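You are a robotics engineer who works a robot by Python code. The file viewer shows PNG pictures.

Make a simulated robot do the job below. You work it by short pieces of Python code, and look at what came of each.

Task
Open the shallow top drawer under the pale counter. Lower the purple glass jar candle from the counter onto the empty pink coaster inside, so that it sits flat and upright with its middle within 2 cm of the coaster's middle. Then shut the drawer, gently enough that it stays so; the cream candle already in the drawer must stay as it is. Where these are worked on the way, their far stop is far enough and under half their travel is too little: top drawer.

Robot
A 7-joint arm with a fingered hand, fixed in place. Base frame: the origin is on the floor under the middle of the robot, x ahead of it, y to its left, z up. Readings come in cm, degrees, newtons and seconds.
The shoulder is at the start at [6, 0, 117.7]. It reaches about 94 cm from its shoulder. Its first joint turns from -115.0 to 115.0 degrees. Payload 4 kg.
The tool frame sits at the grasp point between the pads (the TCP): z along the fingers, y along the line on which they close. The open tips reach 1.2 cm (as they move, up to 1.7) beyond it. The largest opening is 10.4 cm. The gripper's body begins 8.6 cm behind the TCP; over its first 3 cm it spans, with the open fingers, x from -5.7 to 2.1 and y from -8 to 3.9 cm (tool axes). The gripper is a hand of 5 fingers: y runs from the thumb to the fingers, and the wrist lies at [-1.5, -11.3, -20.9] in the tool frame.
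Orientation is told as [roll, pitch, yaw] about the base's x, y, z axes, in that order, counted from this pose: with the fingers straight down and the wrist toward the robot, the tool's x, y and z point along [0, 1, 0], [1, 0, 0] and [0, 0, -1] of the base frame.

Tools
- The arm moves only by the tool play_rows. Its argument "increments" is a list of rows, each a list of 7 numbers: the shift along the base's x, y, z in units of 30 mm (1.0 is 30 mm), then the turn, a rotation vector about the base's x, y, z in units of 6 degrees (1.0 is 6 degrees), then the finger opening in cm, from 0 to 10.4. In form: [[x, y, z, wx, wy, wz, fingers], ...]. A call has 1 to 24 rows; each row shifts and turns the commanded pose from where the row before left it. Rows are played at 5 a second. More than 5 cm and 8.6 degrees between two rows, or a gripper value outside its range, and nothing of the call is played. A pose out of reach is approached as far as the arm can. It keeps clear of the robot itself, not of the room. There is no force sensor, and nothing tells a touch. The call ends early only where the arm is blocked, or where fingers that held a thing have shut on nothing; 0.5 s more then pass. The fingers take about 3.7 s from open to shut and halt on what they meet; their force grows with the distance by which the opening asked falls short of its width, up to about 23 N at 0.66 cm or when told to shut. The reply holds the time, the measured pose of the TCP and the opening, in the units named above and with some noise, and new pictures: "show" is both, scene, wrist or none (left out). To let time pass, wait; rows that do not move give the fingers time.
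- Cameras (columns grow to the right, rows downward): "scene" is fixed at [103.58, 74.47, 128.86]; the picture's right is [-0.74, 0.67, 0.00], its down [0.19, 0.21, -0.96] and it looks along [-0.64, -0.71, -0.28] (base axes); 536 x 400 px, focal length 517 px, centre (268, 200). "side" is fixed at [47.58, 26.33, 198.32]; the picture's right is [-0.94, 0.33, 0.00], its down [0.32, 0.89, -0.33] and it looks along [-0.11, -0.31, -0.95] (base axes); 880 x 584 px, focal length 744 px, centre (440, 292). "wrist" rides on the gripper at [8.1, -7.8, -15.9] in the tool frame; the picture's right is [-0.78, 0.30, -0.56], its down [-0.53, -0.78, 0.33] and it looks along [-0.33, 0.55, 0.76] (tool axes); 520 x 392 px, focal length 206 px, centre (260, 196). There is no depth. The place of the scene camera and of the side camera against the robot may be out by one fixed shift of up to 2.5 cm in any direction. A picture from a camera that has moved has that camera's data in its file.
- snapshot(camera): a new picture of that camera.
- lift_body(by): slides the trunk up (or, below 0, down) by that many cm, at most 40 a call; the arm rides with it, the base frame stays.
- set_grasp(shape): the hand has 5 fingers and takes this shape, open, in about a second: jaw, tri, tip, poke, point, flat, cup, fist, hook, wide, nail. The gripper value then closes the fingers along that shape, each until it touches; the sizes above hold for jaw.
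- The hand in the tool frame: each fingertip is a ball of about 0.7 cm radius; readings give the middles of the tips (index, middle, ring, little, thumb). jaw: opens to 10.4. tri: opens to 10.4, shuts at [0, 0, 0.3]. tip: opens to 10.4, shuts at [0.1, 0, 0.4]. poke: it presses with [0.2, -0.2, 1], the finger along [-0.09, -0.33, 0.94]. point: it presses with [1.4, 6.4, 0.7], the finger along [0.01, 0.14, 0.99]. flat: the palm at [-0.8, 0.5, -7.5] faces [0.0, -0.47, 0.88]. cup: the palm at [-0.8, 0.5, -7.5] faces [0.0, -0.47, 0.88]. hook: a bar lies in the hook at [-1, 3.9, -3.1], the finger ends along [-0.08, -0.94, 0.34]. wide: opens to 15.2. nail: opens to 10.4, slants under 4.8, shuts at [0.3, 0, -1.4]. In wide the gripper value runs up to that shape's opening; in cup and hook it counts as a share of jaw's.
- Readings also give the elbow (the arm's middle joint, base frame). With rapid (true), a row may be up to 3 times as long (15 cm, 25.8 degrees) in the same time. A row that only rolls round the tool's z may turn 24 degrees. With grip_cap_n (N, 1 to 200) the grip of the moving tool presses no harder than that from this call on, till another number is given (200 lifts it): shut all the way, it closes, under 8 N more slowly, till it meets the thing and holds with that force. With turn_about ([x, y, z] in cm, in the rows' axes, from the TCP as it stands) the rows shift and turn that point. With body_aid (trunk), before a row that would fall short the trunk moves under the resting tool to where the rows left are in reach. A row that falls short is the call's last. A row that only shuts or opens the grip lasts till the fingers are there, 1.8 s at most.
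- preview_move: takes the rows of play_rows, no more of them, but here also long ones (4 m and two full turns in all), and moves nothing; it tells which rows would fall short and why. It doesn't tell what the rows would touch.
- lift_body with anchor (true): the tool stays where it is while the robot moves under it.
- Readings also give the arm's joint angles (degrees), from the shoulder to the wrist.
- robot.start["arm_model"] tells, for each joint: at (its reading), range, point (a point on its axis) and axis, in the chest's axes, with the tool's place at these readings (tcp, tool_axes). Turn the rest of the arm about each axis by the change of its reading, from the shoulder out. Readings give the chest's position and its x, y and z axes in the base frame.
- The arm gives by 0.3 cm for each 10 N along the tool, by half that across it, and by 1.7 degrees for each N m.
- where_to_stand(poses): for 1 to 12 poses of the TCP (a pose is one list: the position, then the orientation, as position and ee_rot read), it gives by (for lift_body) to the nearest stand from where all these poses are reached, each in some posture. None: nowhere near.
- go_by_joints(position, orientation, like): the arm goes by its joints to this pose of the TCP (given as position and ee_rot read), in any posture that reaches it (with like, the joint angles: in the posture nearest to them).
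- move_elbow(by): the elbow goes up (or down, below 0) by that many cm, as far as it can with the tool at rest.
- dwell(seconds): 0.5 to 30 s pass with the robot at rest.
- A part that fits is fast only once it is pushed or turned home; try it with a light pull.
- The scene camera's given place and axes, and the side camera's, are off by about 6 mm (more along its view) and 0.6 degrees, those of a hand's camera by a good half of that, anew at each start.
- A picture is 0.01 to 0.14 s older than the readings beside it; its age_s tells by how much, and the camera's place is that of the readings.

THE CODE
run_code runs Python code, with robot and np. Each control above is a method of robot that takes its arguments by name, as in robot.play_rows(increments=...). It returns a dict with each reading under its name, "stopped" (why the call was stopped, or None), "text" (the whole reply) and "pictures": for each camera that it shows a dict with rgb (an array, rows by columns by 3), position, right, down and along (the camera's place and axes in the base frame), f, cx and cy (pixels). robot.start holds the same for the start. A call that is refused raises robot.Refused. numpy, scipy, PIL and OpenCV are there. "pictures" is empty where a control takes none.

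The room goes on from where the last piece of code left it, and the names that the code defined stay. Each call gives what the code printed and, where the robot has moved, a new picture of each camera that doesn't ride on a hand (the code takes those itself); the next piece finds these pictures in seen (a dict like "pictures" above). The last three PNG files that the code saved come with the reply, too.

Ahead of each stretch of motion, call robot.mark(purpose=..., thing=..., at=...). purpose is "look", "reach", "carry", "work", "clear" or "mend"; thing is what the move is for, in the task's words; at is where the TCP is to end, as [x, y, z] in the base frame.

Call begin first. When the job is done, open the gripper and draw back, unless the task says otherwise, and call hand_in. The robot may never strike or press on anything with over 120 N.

Request:
begin()

```text
The code runs in /workdir/runs/start0.
t: 0.0
position: [47.71, 5.04, 116.85]
ee_rot: [0.0, 0.0, 0.1]
opening: 10.35
shape: jaw
fingertips: [[0.61, 5.78, 0.31], [-1.13, 5.94, 0.38], [-2.75, 5.94, 0.02], [-4.37, 5.74, -1.86], [-0.03, -5.95, 0.2]]
joint angles: [-16.1, -1.9, -9.5, 117.0, -8.9, 28.3, 12.9]
elbow: [5.08, -0.19, 152.66]
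trunk travel left (down, up): [-75.7, 23.3]
chest position: [0.15, 0.01, 117.7]
chest axes: [[1.0, 0.0004, -0.0007], [-0.0004, 1.0, -0.0007], [0.0007, 0.0007, 1.0]]
at 0 s; pictures: scene, side
```

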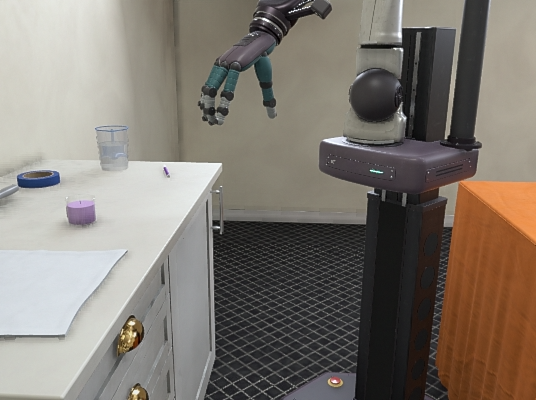

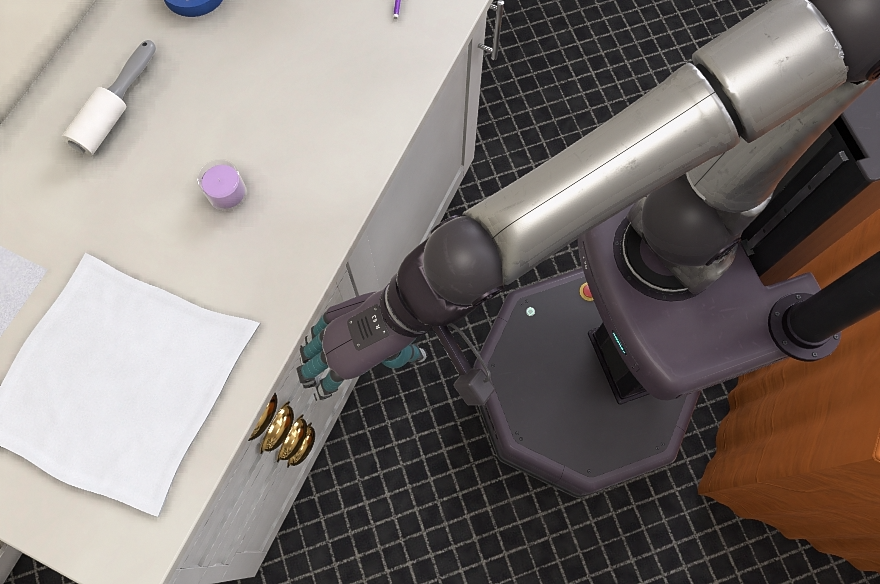

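```python
from PIL import Image
import cv2
S=robot.start
print({k:v for k,v in S.items() if k not in('pictures',)})
for k,p in S['pictures'].items(): print(k,{a:b for a,b in p.items() if a!='rgb'})
def crop(p,box,s,name):
    im=Image.fromarray(p['rgb'] if isinstance(p,dict) else p).crop(box); im=im.resize((im.width*s,im.height*s),Image.BICUBIC); im.save(name)
P=S['pictures']
crop(P['scene'],(0,180,268,400),4,'a.png')
crop(P['side'],(180,300,420,584),4,'b.png')
w=robot.snapshot(camera='wrist'); 
crop(w['pictures']['wrist'],(0,0,520,392),2,'c.png')
print({a:b for a,b in w['pictures']['wrist'].items() if a!='rgb'})
```

```text
{'stopped': None, 'text': 't: 0.0\nposition: [47.71, 5.04, 116.85]\nee_rot: [0.0, 0.0, 0.1]\nopening: 10.35\nshape: jaw\nfingertips: [[0.61, 5.78, 0.31], [-1.13, 5.94, 0.38], [-2.75, 5.94, 0.02], [-4.37, 5.74, -1.86], [-0.03, -5.95, 0.2]]\njoint angles: [-16.1, -1.9, -9.5, 117.0, -8.9, 28.3, 12.9]\nelbow: [5.08, -0.19, 152.66]\ntrunk travel left (down, up): [-75.7, 23.3]\nchest position: [0.15, 0.01, 117.7]\nchest axes: [[1.0, 0.0004, -0.0007], [-0.0004, 1.0, -0.0007], [0.0007, 0.0007, 1.0]]', 't': 0.0, 'position': [47.71, 5.04, 116.85], 'ee_rot': [0.0, 0.0, 0.1], 'opening': 10.35, 'shape': 'jaw', 'fingertips': [[0.61, 5.78, 0.31], [-1.13, 5.94, 0.38], [-2.75, 5.94, 0.02], [-4.37, 5.74, -1.86], [-0.03, -5.95, 0.2]], 'joint angles': [-16.1, -1.9, -9.5, 117.0, -8.9, 28.3, 12.9], 'elbow': [5.08, -0.19, 152.66], 'trunk travel left (down, up)': [-75.7, 23.3], 'chest position': [0.15, 0.01, 117.7], 'chest axes': [[1.0, 0.0004, -0.0007], [-0.0004, 1.0, -0.0007], [0.0007, 0.0007, 1.0]], 'arm_model': {'at': [-16.13, -1.94, -9.51, 117.03, -8.88, 28.34, 12.93], 'range': [[-112.0, 112.0], [-18.0, 155.0], [-147.0, 147.0], [2.0, 152.0], [-164.0, 164.0], [-115.0,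 115.0], [-172.0, 172.0]], 'point': [[5.92, -0.08, -9.98], [5.92, -0.08, 0.02], [5.57, -0.19, 10.51], [4.75, -0.44, 34.99], [14.83, 0.76, 30.25], [36.23, 3.31, 20.16], [40.45, 3.32, 14.57]], 'axis': [[0.0007, 0.0007, -1.0], [-0.2778, 0.9606, 0.0005], [-0.0332, -0.0101, 0.9994], [-0.1154, 0.9933, 0.0062], [0.8994, 0.1071, -0.4238], [-0.1791, 0.9747, -0.1337], [0.6023, 0.0012, -0.7982]], 'slides': [False, False, False, False, False, False, False], 'tcp': [47.59, 4.84, -0.75], 'tool_axes': [[-0.0005, 1.0, 0.0011], [1.0, 0.0005, 0.0006], [0.0006, 0.0011, -1.0]]}}
scene {'position': array([103.58,  74.47, 128.86]), 'right': array([-0.7418,  0.6707,  0.    ]), 'down': array([ 0.1907,  0.2109, -0.9587]), 'along': array([-0.643 , -0.7111, -0.2844]), 'f': 516.8, 'cx': 268.0, 'cy': 200.0, 'age_s': 0.059}
wrist {'position': array([ 39.82,  13.12, 132.88]), 'right': array([ 0.2958, -0.7763,  0.5567]), 'down': array([-0.7777, -0.534 , -0.3316]), 'along': array([ 0.5547, -0.3348, -0.7618]), 'f': 206.3, 'cx': 260.0, 'cy': 196.0, 'age_s': 0.025}
side {'position': array([ 47.58,  26.33, 198.32]), 'right': array([-0.9423,  0.3348,  0.    ]), 'down': array([ 0.3164,  0.8907, -0.3265]), 'along': array([-0.1093, -0.3076, -0.9452]), 'f': 744.5, 'cx': 440.0, 'cy': 292.0, 'age_s': 0.04}
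{'position': array([ 39.82,  13.12, 132.88]), 'right': array([ 0.2958, -0.7763,  0.5567]), 'down': array([-0.7777, -0.534 , -0.3316]), 'along': array([ 0.5547, -0.3348, -0.7618]), 'f': 206.3, 'cx': 260.0, 'cy': 196.0, 'age_s': 0.025}
at 0 s; pictures: a.png, b.png, c.png
```

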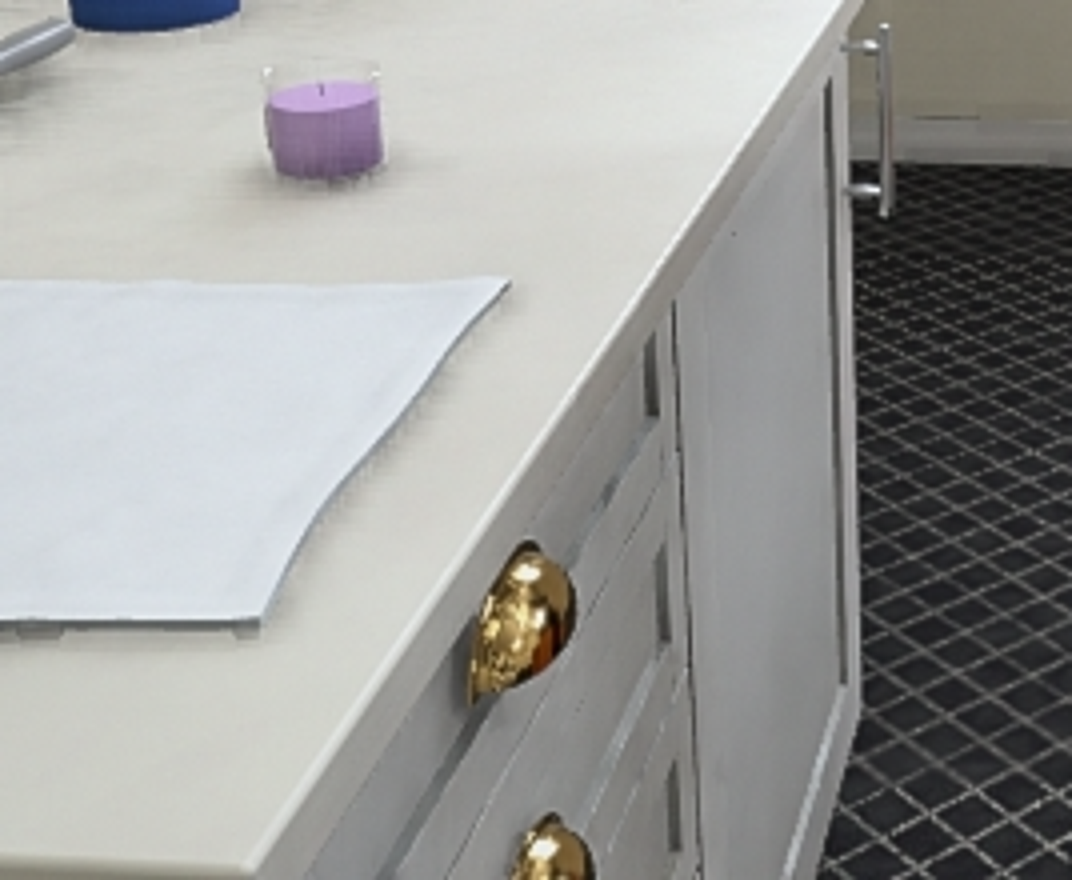

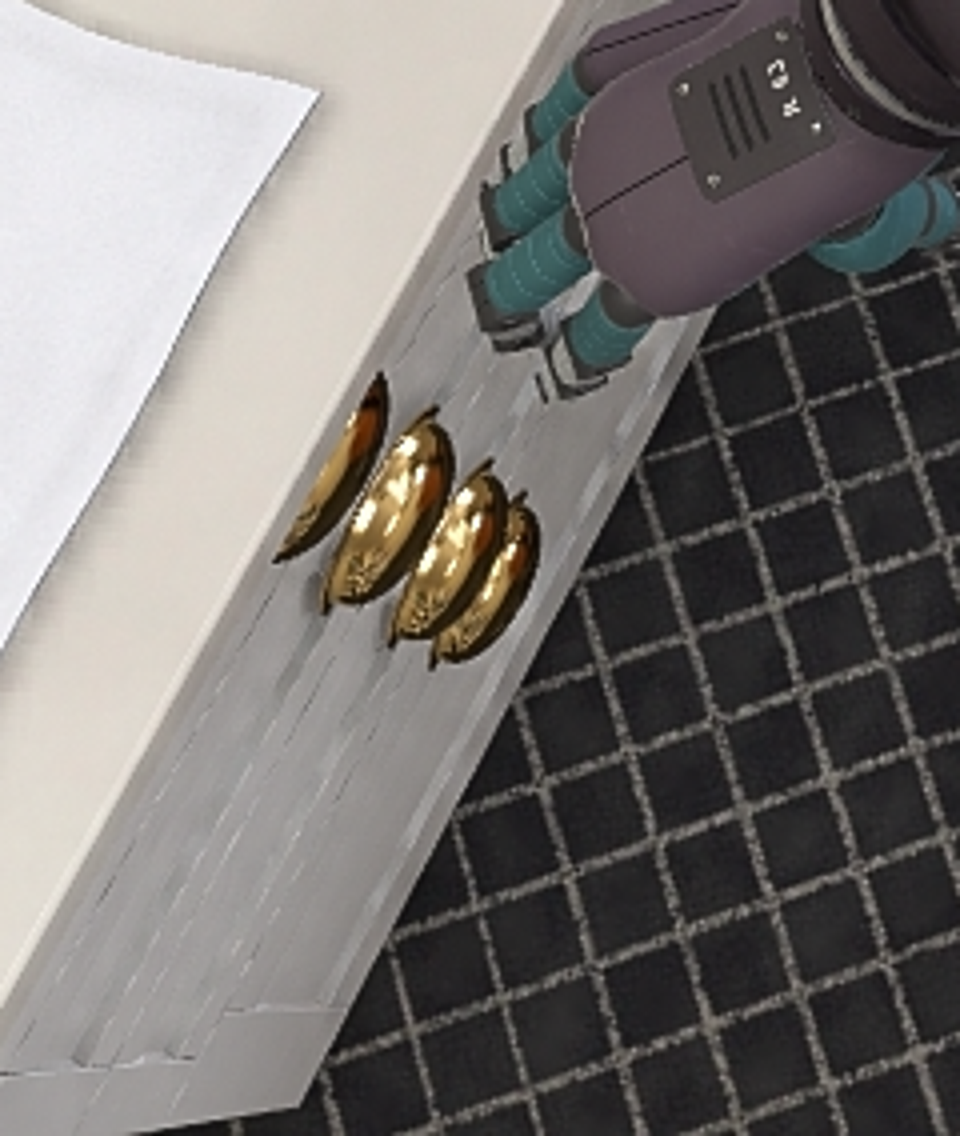

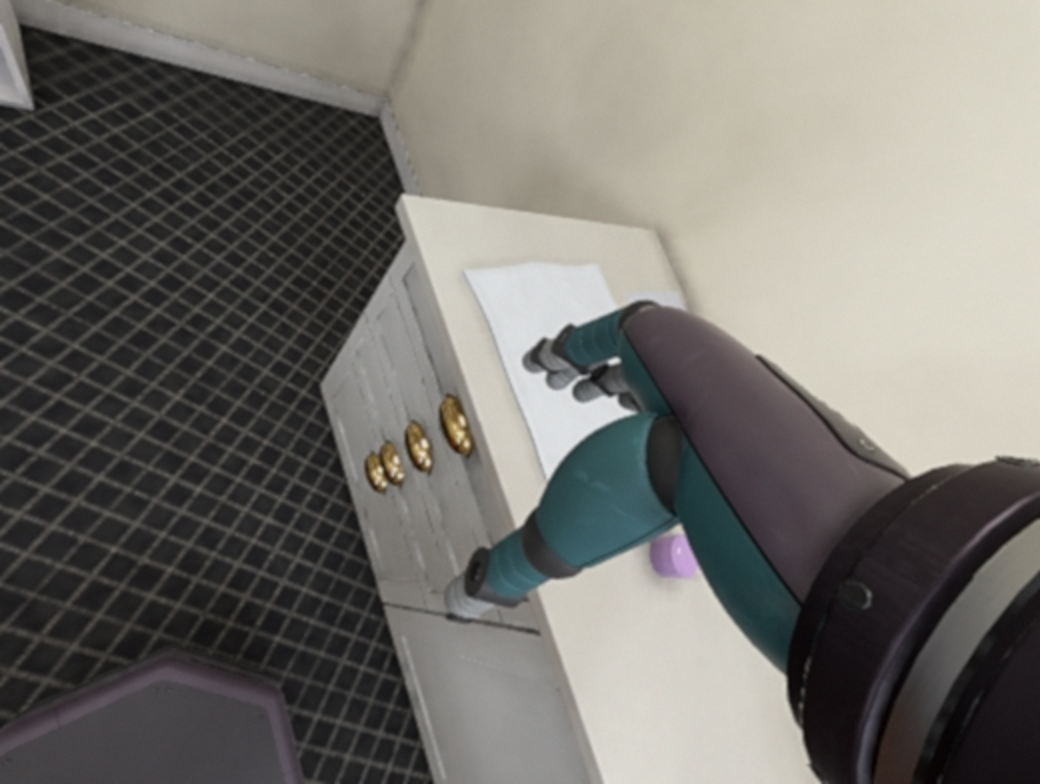

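```python
def ray(p,u,v):
    d=p['along']+p['right']*(u-p['cx'])/p['f']+p['down']*(v-p['cy'])/p['f']
    return np.array(p['position'],float),d/np.linalg.norm(d)
def tri(*obs):
    A=np.zeros((3,3));b=np.zeros(3);rs=[]
    for p,u,v in obs:
        o,d=ray(p,u,v);M=np.eye(3)-np.outer(d,d);A+=M;b+=M@o;rs.append((o,M))
    x=np.linalg.solve(A,b)
    return x.round(2),[round(float(np.linalg.norm(M@(x-o))),2) for o,M in rs]
def onz(p,u,v,z):
    o,d=ray(p,u,v);return (o+d*(z-o[2])/d[2]).round(2)
def proj(p,x):
    r=np.array(x,float)-p['position'];return np.stack([p['cx']+p['f']*(r@p['right'])/(r@p['along']),p['cy']+p['f']*(r@p['down'])/(r@p['along'])],-1)
def avg(cam,n=6):
    ps=[robot.snapshot(camera=cam)['pictures'][cam] for i in range(n)]
    p=dict(ps[-1]);p['rgb']=np.mean([q['rgb'].astype(float) for q in ps],0).round().astype(np.uint8)
    for k in('position','right','down','along'):p[k]=np.mean([q[k] for q in ps],0)
    return p
from PIL import ImageDraw
def grid(p,box,s,name,step=10,pts=None):
    im=Image.fromarray(p['rgb']).crop(box); im=im.resize((im.width*s,im.height*s),Image.BICUBIC)
    d=ImageDraw.Draw(im)
    for x in range(-(-box[0]//step)*step,box[2],step):
        X=(x-box[0])*s; d.line([X,0,X,8],fill=(255,0,0)); d.text((X+2,8),str(x),fill=(255,0,0))
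        for y in range(-(-box[1]//step)*step,box[3],step):
            Y=(y-box[1])*s; d.ellipse([X-1,Y-1,X+1,Y+1],fill=(255,0,0))
    for y in range(-(-box[1]//step)*step,box[3],step):
        Y=(y-box[1])*s; d.line([0,Y,8,Y],fill=(255,0,0)); d.text((10,Y-4),str(y),fill=(255,0,0))
    if pts is not None:
        for q in pts:
            u,v=proj(p,q);X=(u-box[0])*s;Y=(v-box[1])*s;d.ellipse([X-2,Y-2,X+2,Y+2],fill=(0,255,0))
    im.save(name)
sc0=avg('scene');sd0=avg('side');wr0=avg('wrist')
grid(sc0,(100,290,180,400),10,'a.png')
grid(sd0,(235,380,325,475),10,'b.png')
grid(wr0,(170,170,270,270),10,'c.png')
```

```text
at 0 s; pictures: a.png, b.png, c.png
```

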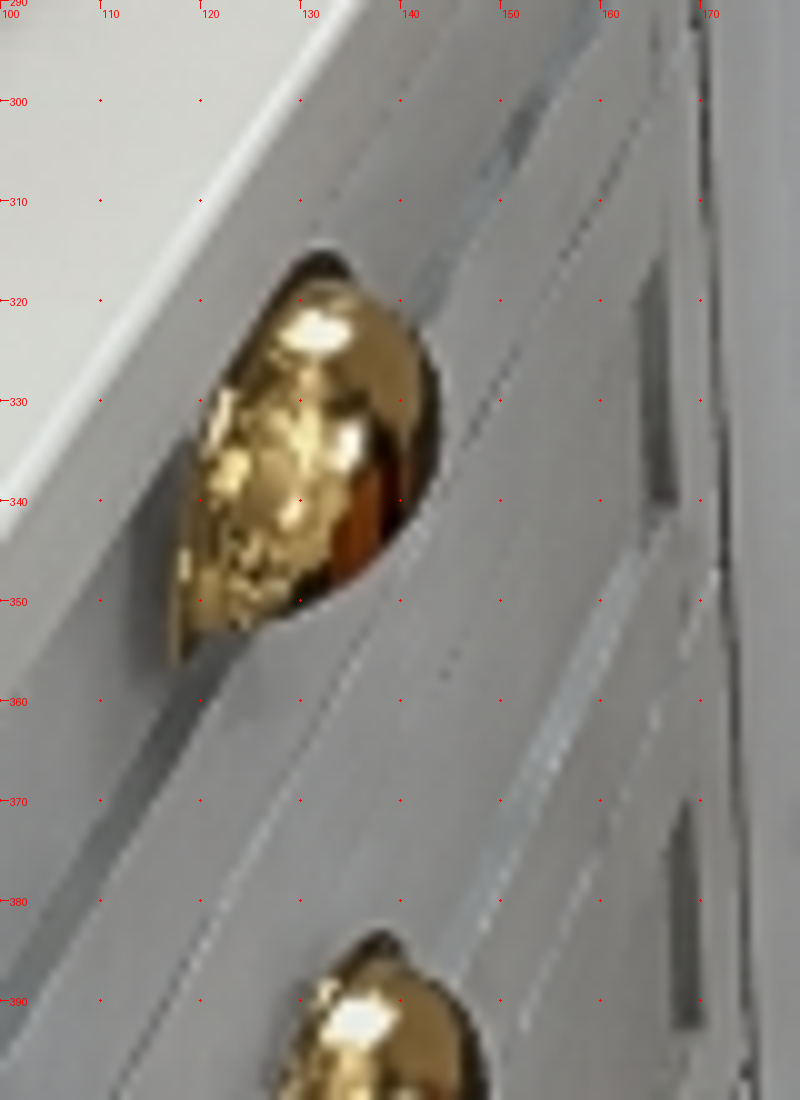

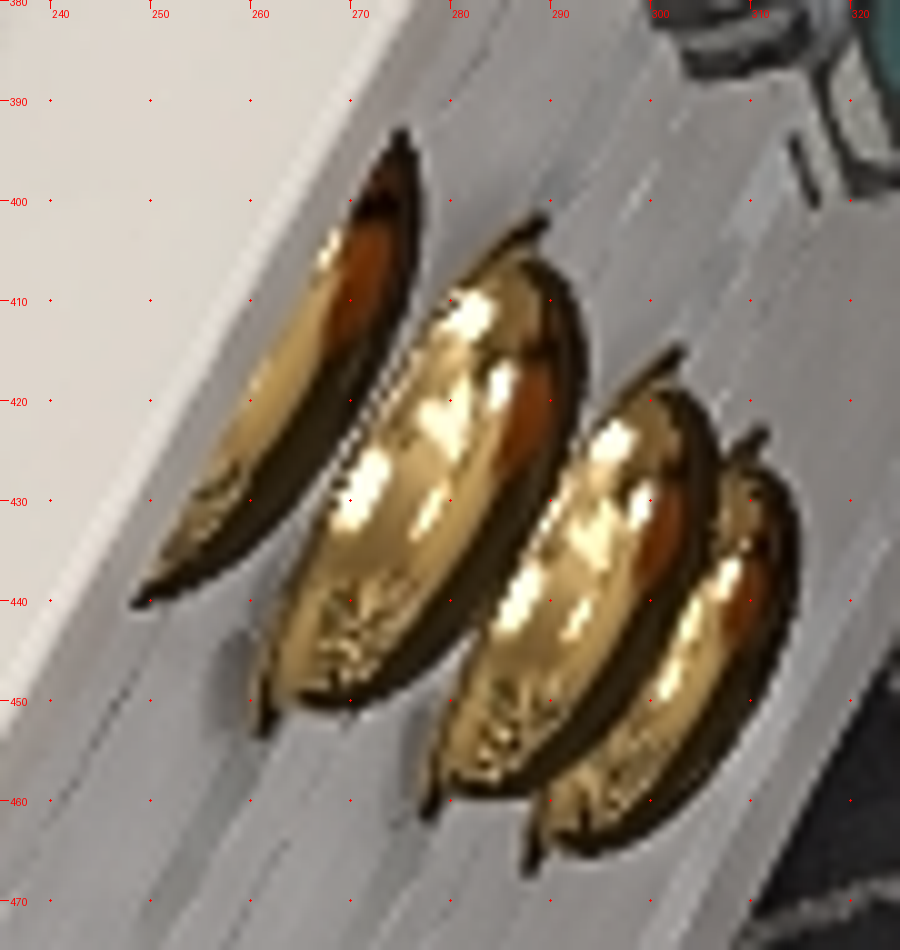

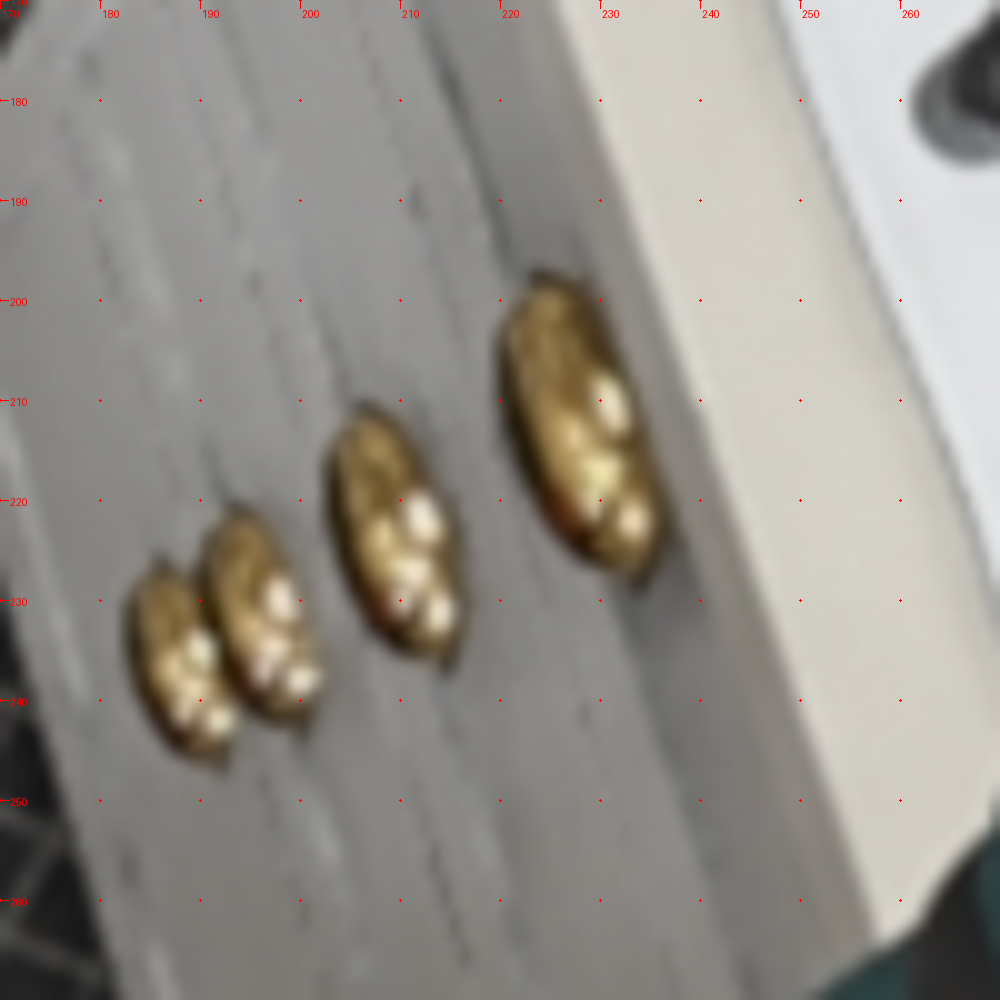

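```python
grid(sc0,(0,100,300,400),4,'a.png',20)
grid(sd0,(0,140,440,584),3,'b.png',20)
grid(wr0,(140,80,400,392),4,'c.png',20)
```

```text
at 0 s; pictures: a.png, b.png, c.png
```

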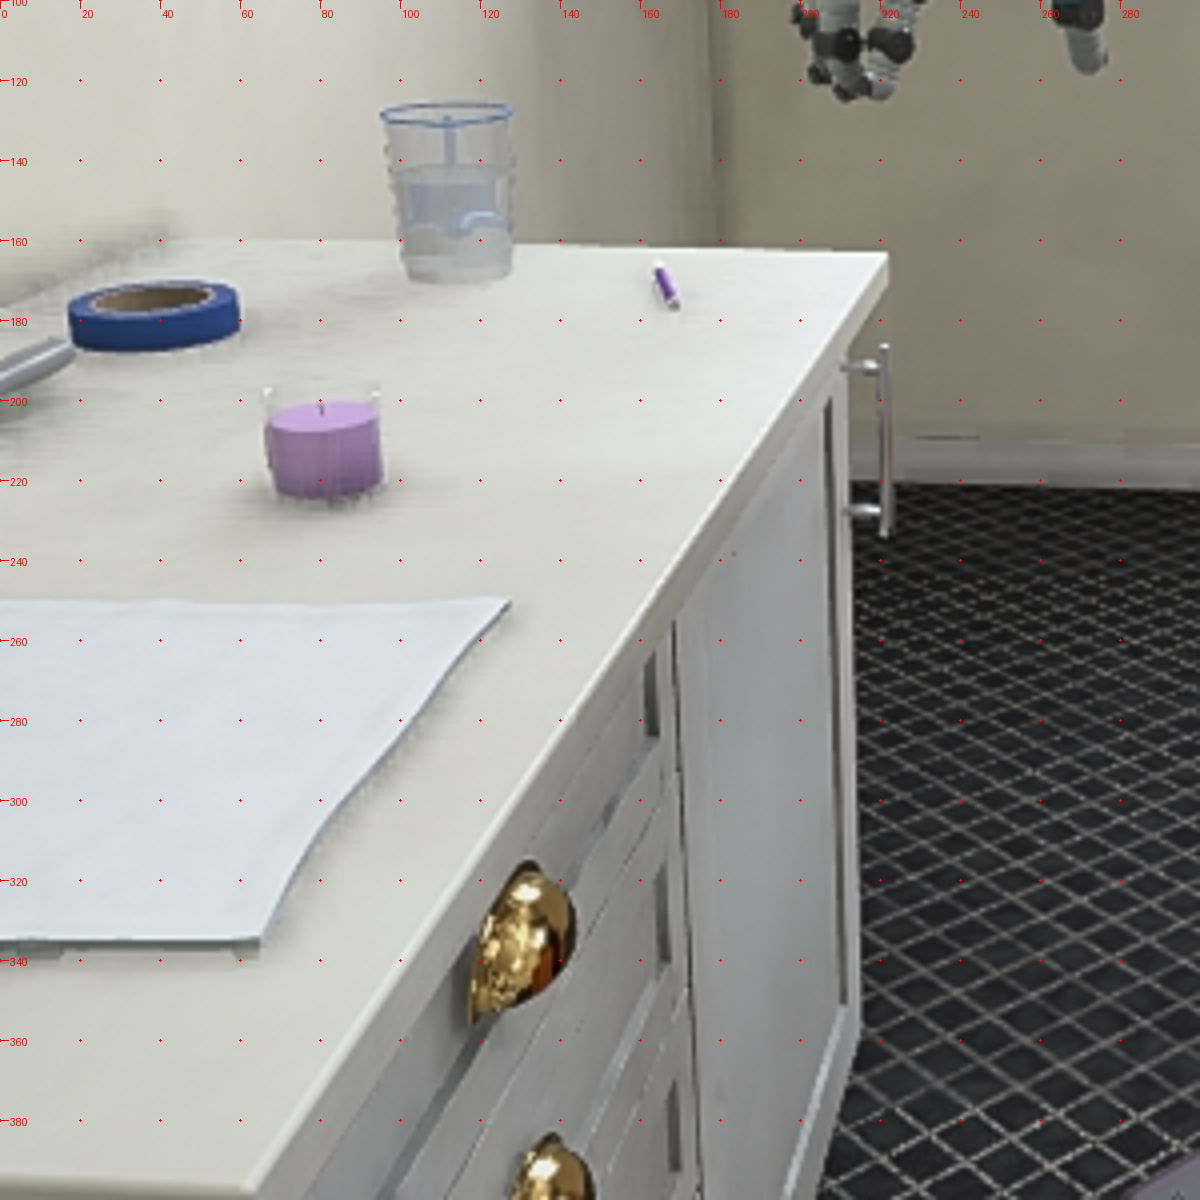

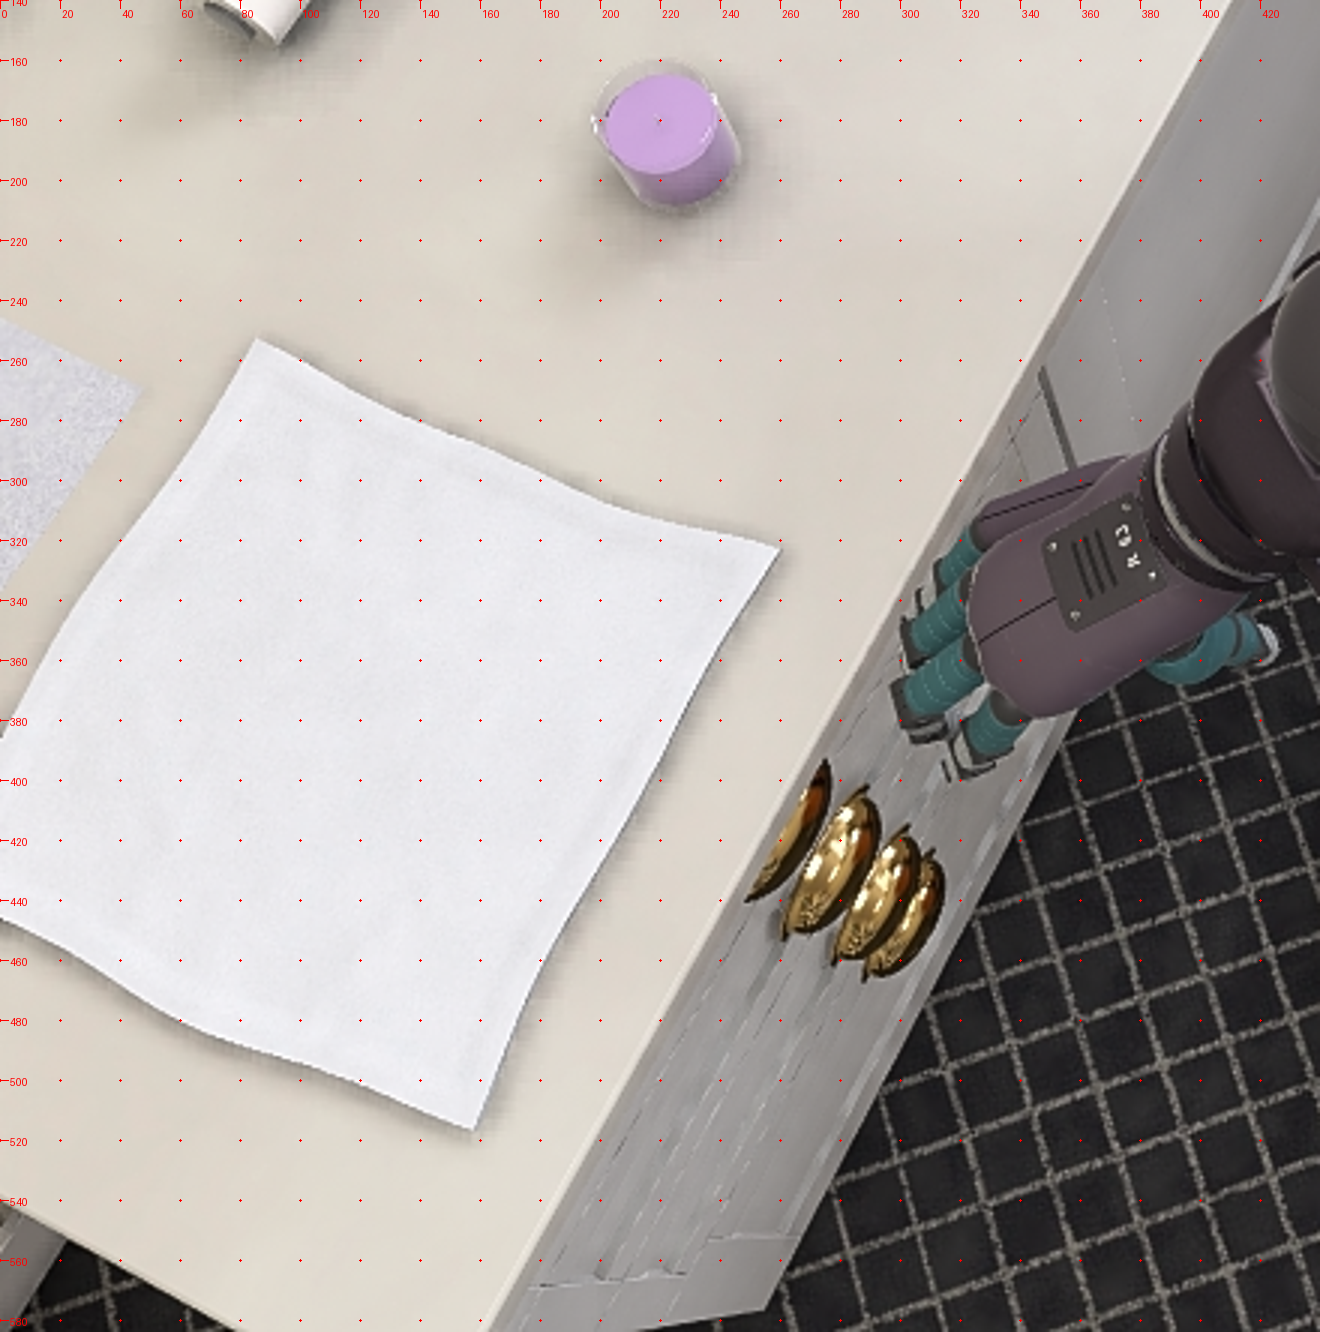

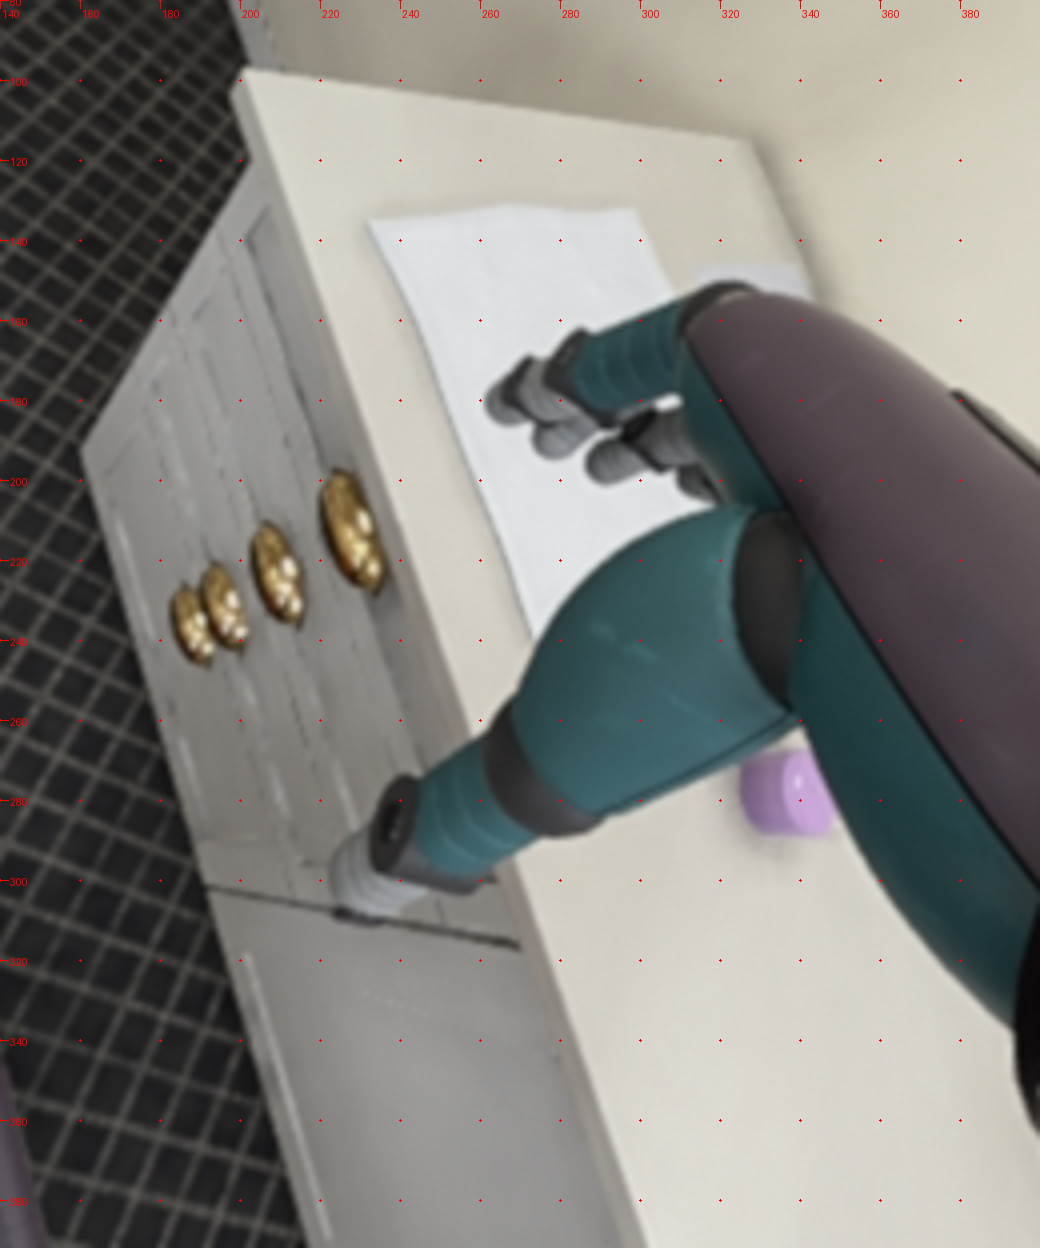

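```python
from scipy.spatial.transform import Rotation as Rot
R0=np.array([[0,1,0],[1,0,0],[0,0,-1.]]).T
def Rof(e): return Rot.from_euler('xyz',e,degrees=True).as_matrix()@R0
def eof(R): return Rot.from_matrix(R@R0.T).as_euler('xyz',degrees=True)
def tips(r): return np.array(r['position'])+np.array(r['fingertips'])@Rof(r['ee_rot']).T
print('cloth1',tri((sc0,127.8,249.7),(sd0,260,323)))
print('cloth2',tri((sc0,64.7,334.5),(sd0,157.5,516)),tri((sc0,64.7,334.5),(sd0,157.5,516),(wr0,232,135.3)))
print('corner',tri((sc0,62,396),(wr0,201,97.3)))
print('wax',tri((sc0,80.7,203.7),(sd0,220.5,181)),tri((sc0,80.7,203.7),(sd0,220.5,181),(wr0,342,278)))
print('pull2 far',tri((sd0,289.5,401.5),(wr0,214.5,237)))
print('pull2 near',tri((sd0,261,454),(wr0,206,210)))
print('pull1 near',tri((sc0,117.5,356.5),(wr0,223.5,197)))
T=tips(S);print(T)
print(proj(sc0,T),proj(sd0,T),proj(wr0,T))
grid(sc0,(180,40,300,140),8,'a.png',10,T)
grid(sd0,(280,300,440,420),7,'b.png',10,T)
grid(wr0,(200,150,340,320),6,'c.png',10,T)
```

```text
cloth1 (array([ 61.86, -12.52,  91.56]), [0.46, 0.46])
cloth2 (array([82.54,  9.39, 91.28]), [0.3, 0.3]) (array([82.43,  9.12, 90.9 ]), [0.26, 0.49, 0.32])
corner (array([87.13, 21.05, 90.2 ]), [0.13, 0.13])
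wax (array([ 61.11, -35.18,  95.56]), [0.44, 0.44]) (array([ 60.84, -35.49,  95.09]), [0.32, 0.73, 0.55])
pull2 far (array([65.31, -7.49, 60.52]), [0.07, 0.07])
pull2 near (array([7.279e+01, 5.000e-02, 6.067e+01]), [0.04, 0.04])
pull1 near (array([71.23,  0.54, 78.48]), [0.06, 0.06])
[[ 53.48892655   5.66008707 116.54      ]
 [ 53.65196317   3.92036897 116.47      ]
 [ 53.65479061   2.30037144 116.83      ]
 [ 53.45761834   0.68002484 118.71      ]
 [ 41.76006142   4.99961534 116.65      ]]
[[213.09048097 125.18644712]
 [206.07082803 124.57256551]
 [200.33961838 121.39876081]
 [195.36526949 109.19391925]
 [263.89477309 117.78661298]] [[327.99614371 383.1228199 ]
 [322.22223978 369.34912264]
 [317.59900341 355.33982016]
 [312.51481551 337.1773539 ]
 [425.37952742 343.38652573]] [[266.75764189 184.7508303 ]
 [278.61031576 192.4250778 ]
 [291.19103896 198.98656885]
 [313.14687938 202.73863871]
 [232.45503102 300.80884211]]
at 0 s; pictures: a.png, b.png, c.png
```

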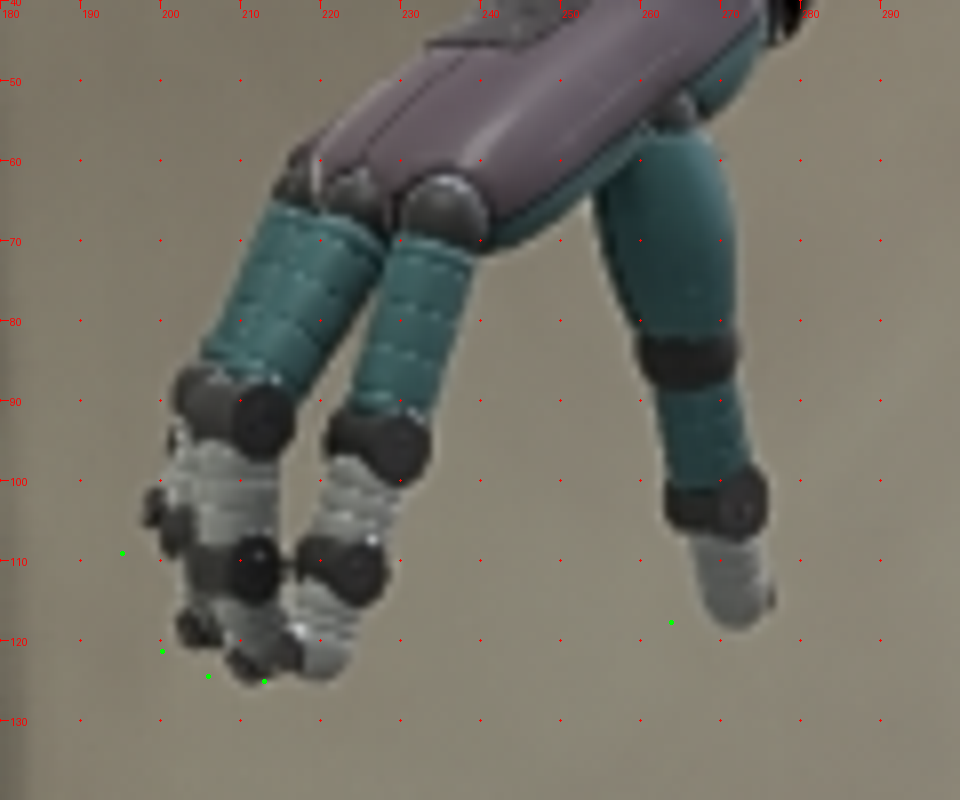

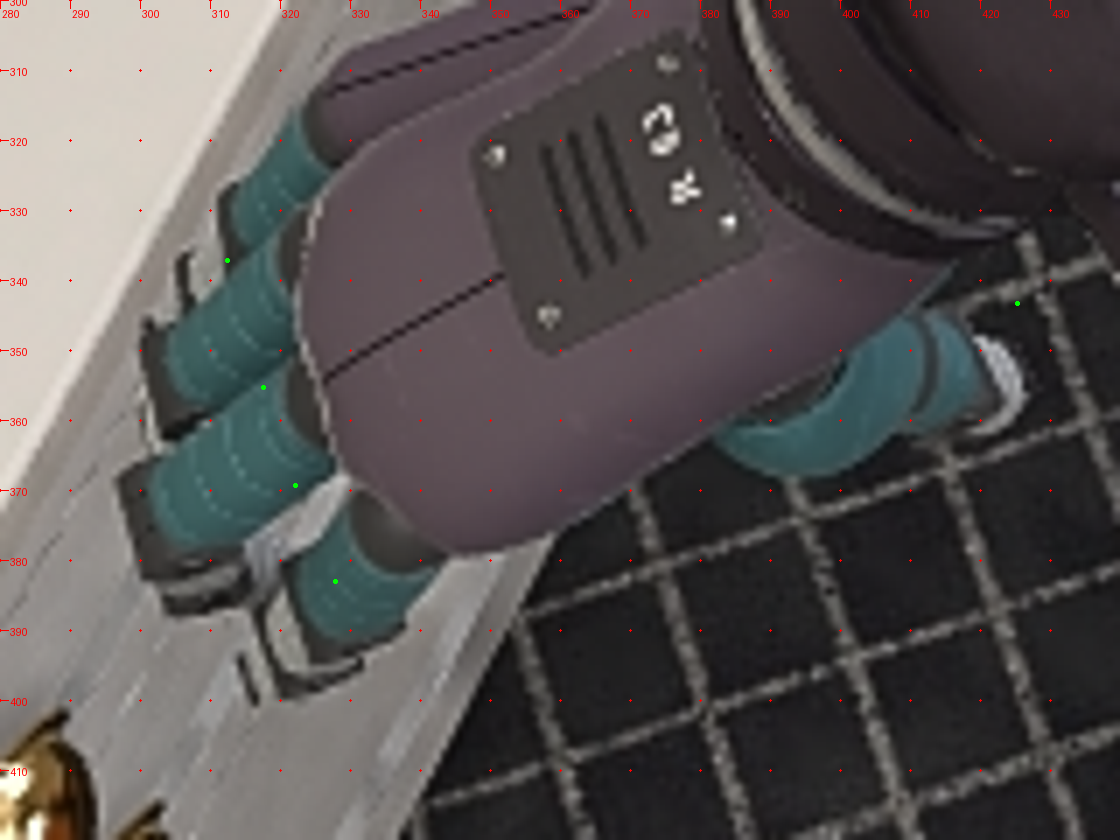

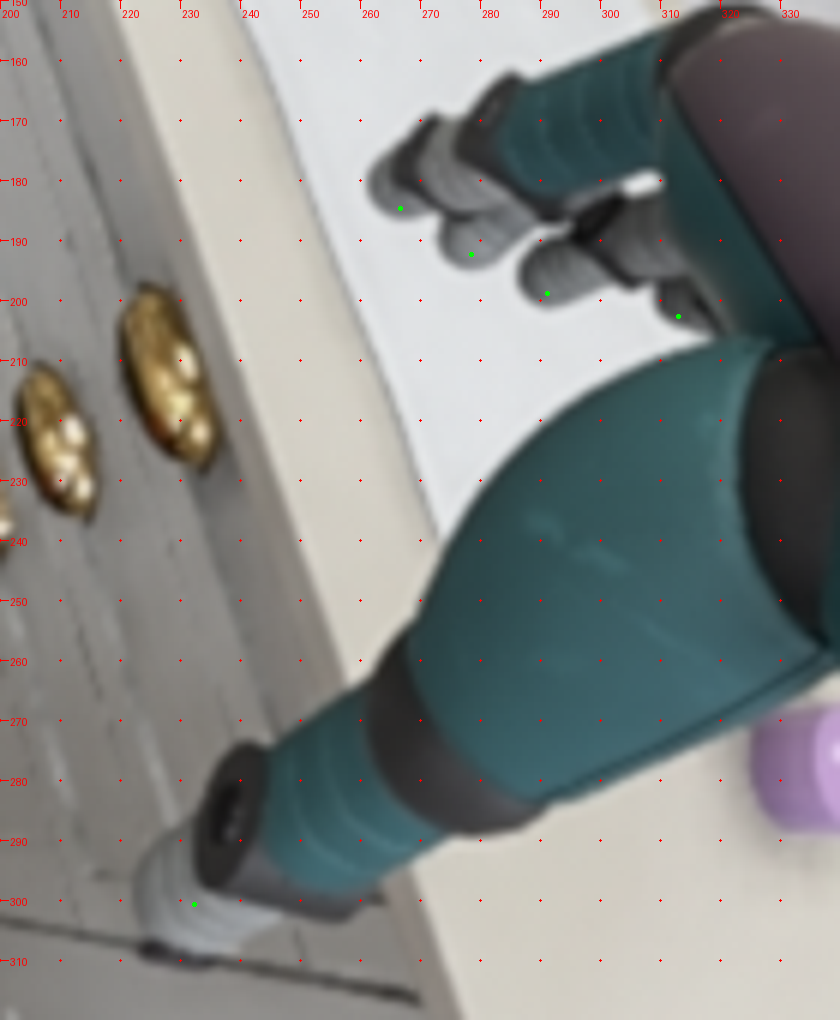

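```python
def enh(p,lo,hi):
    q=dict(p);q['rgb']=np.clip((p['rgb'].astype(float)-lo)*255/(hi-lo),0,255).astype(np.uint8);return q
grid(enh(sc0,70,220),(50,230,230,400),6,'a.png',10)
grid(sd0,(330,0,880,584),2,'b.png',20)
grid(sc0,(260,0,536,400),3,'c.png',20)
```

```text
at 0 s; pictures: a.png, b.png, c.png
```

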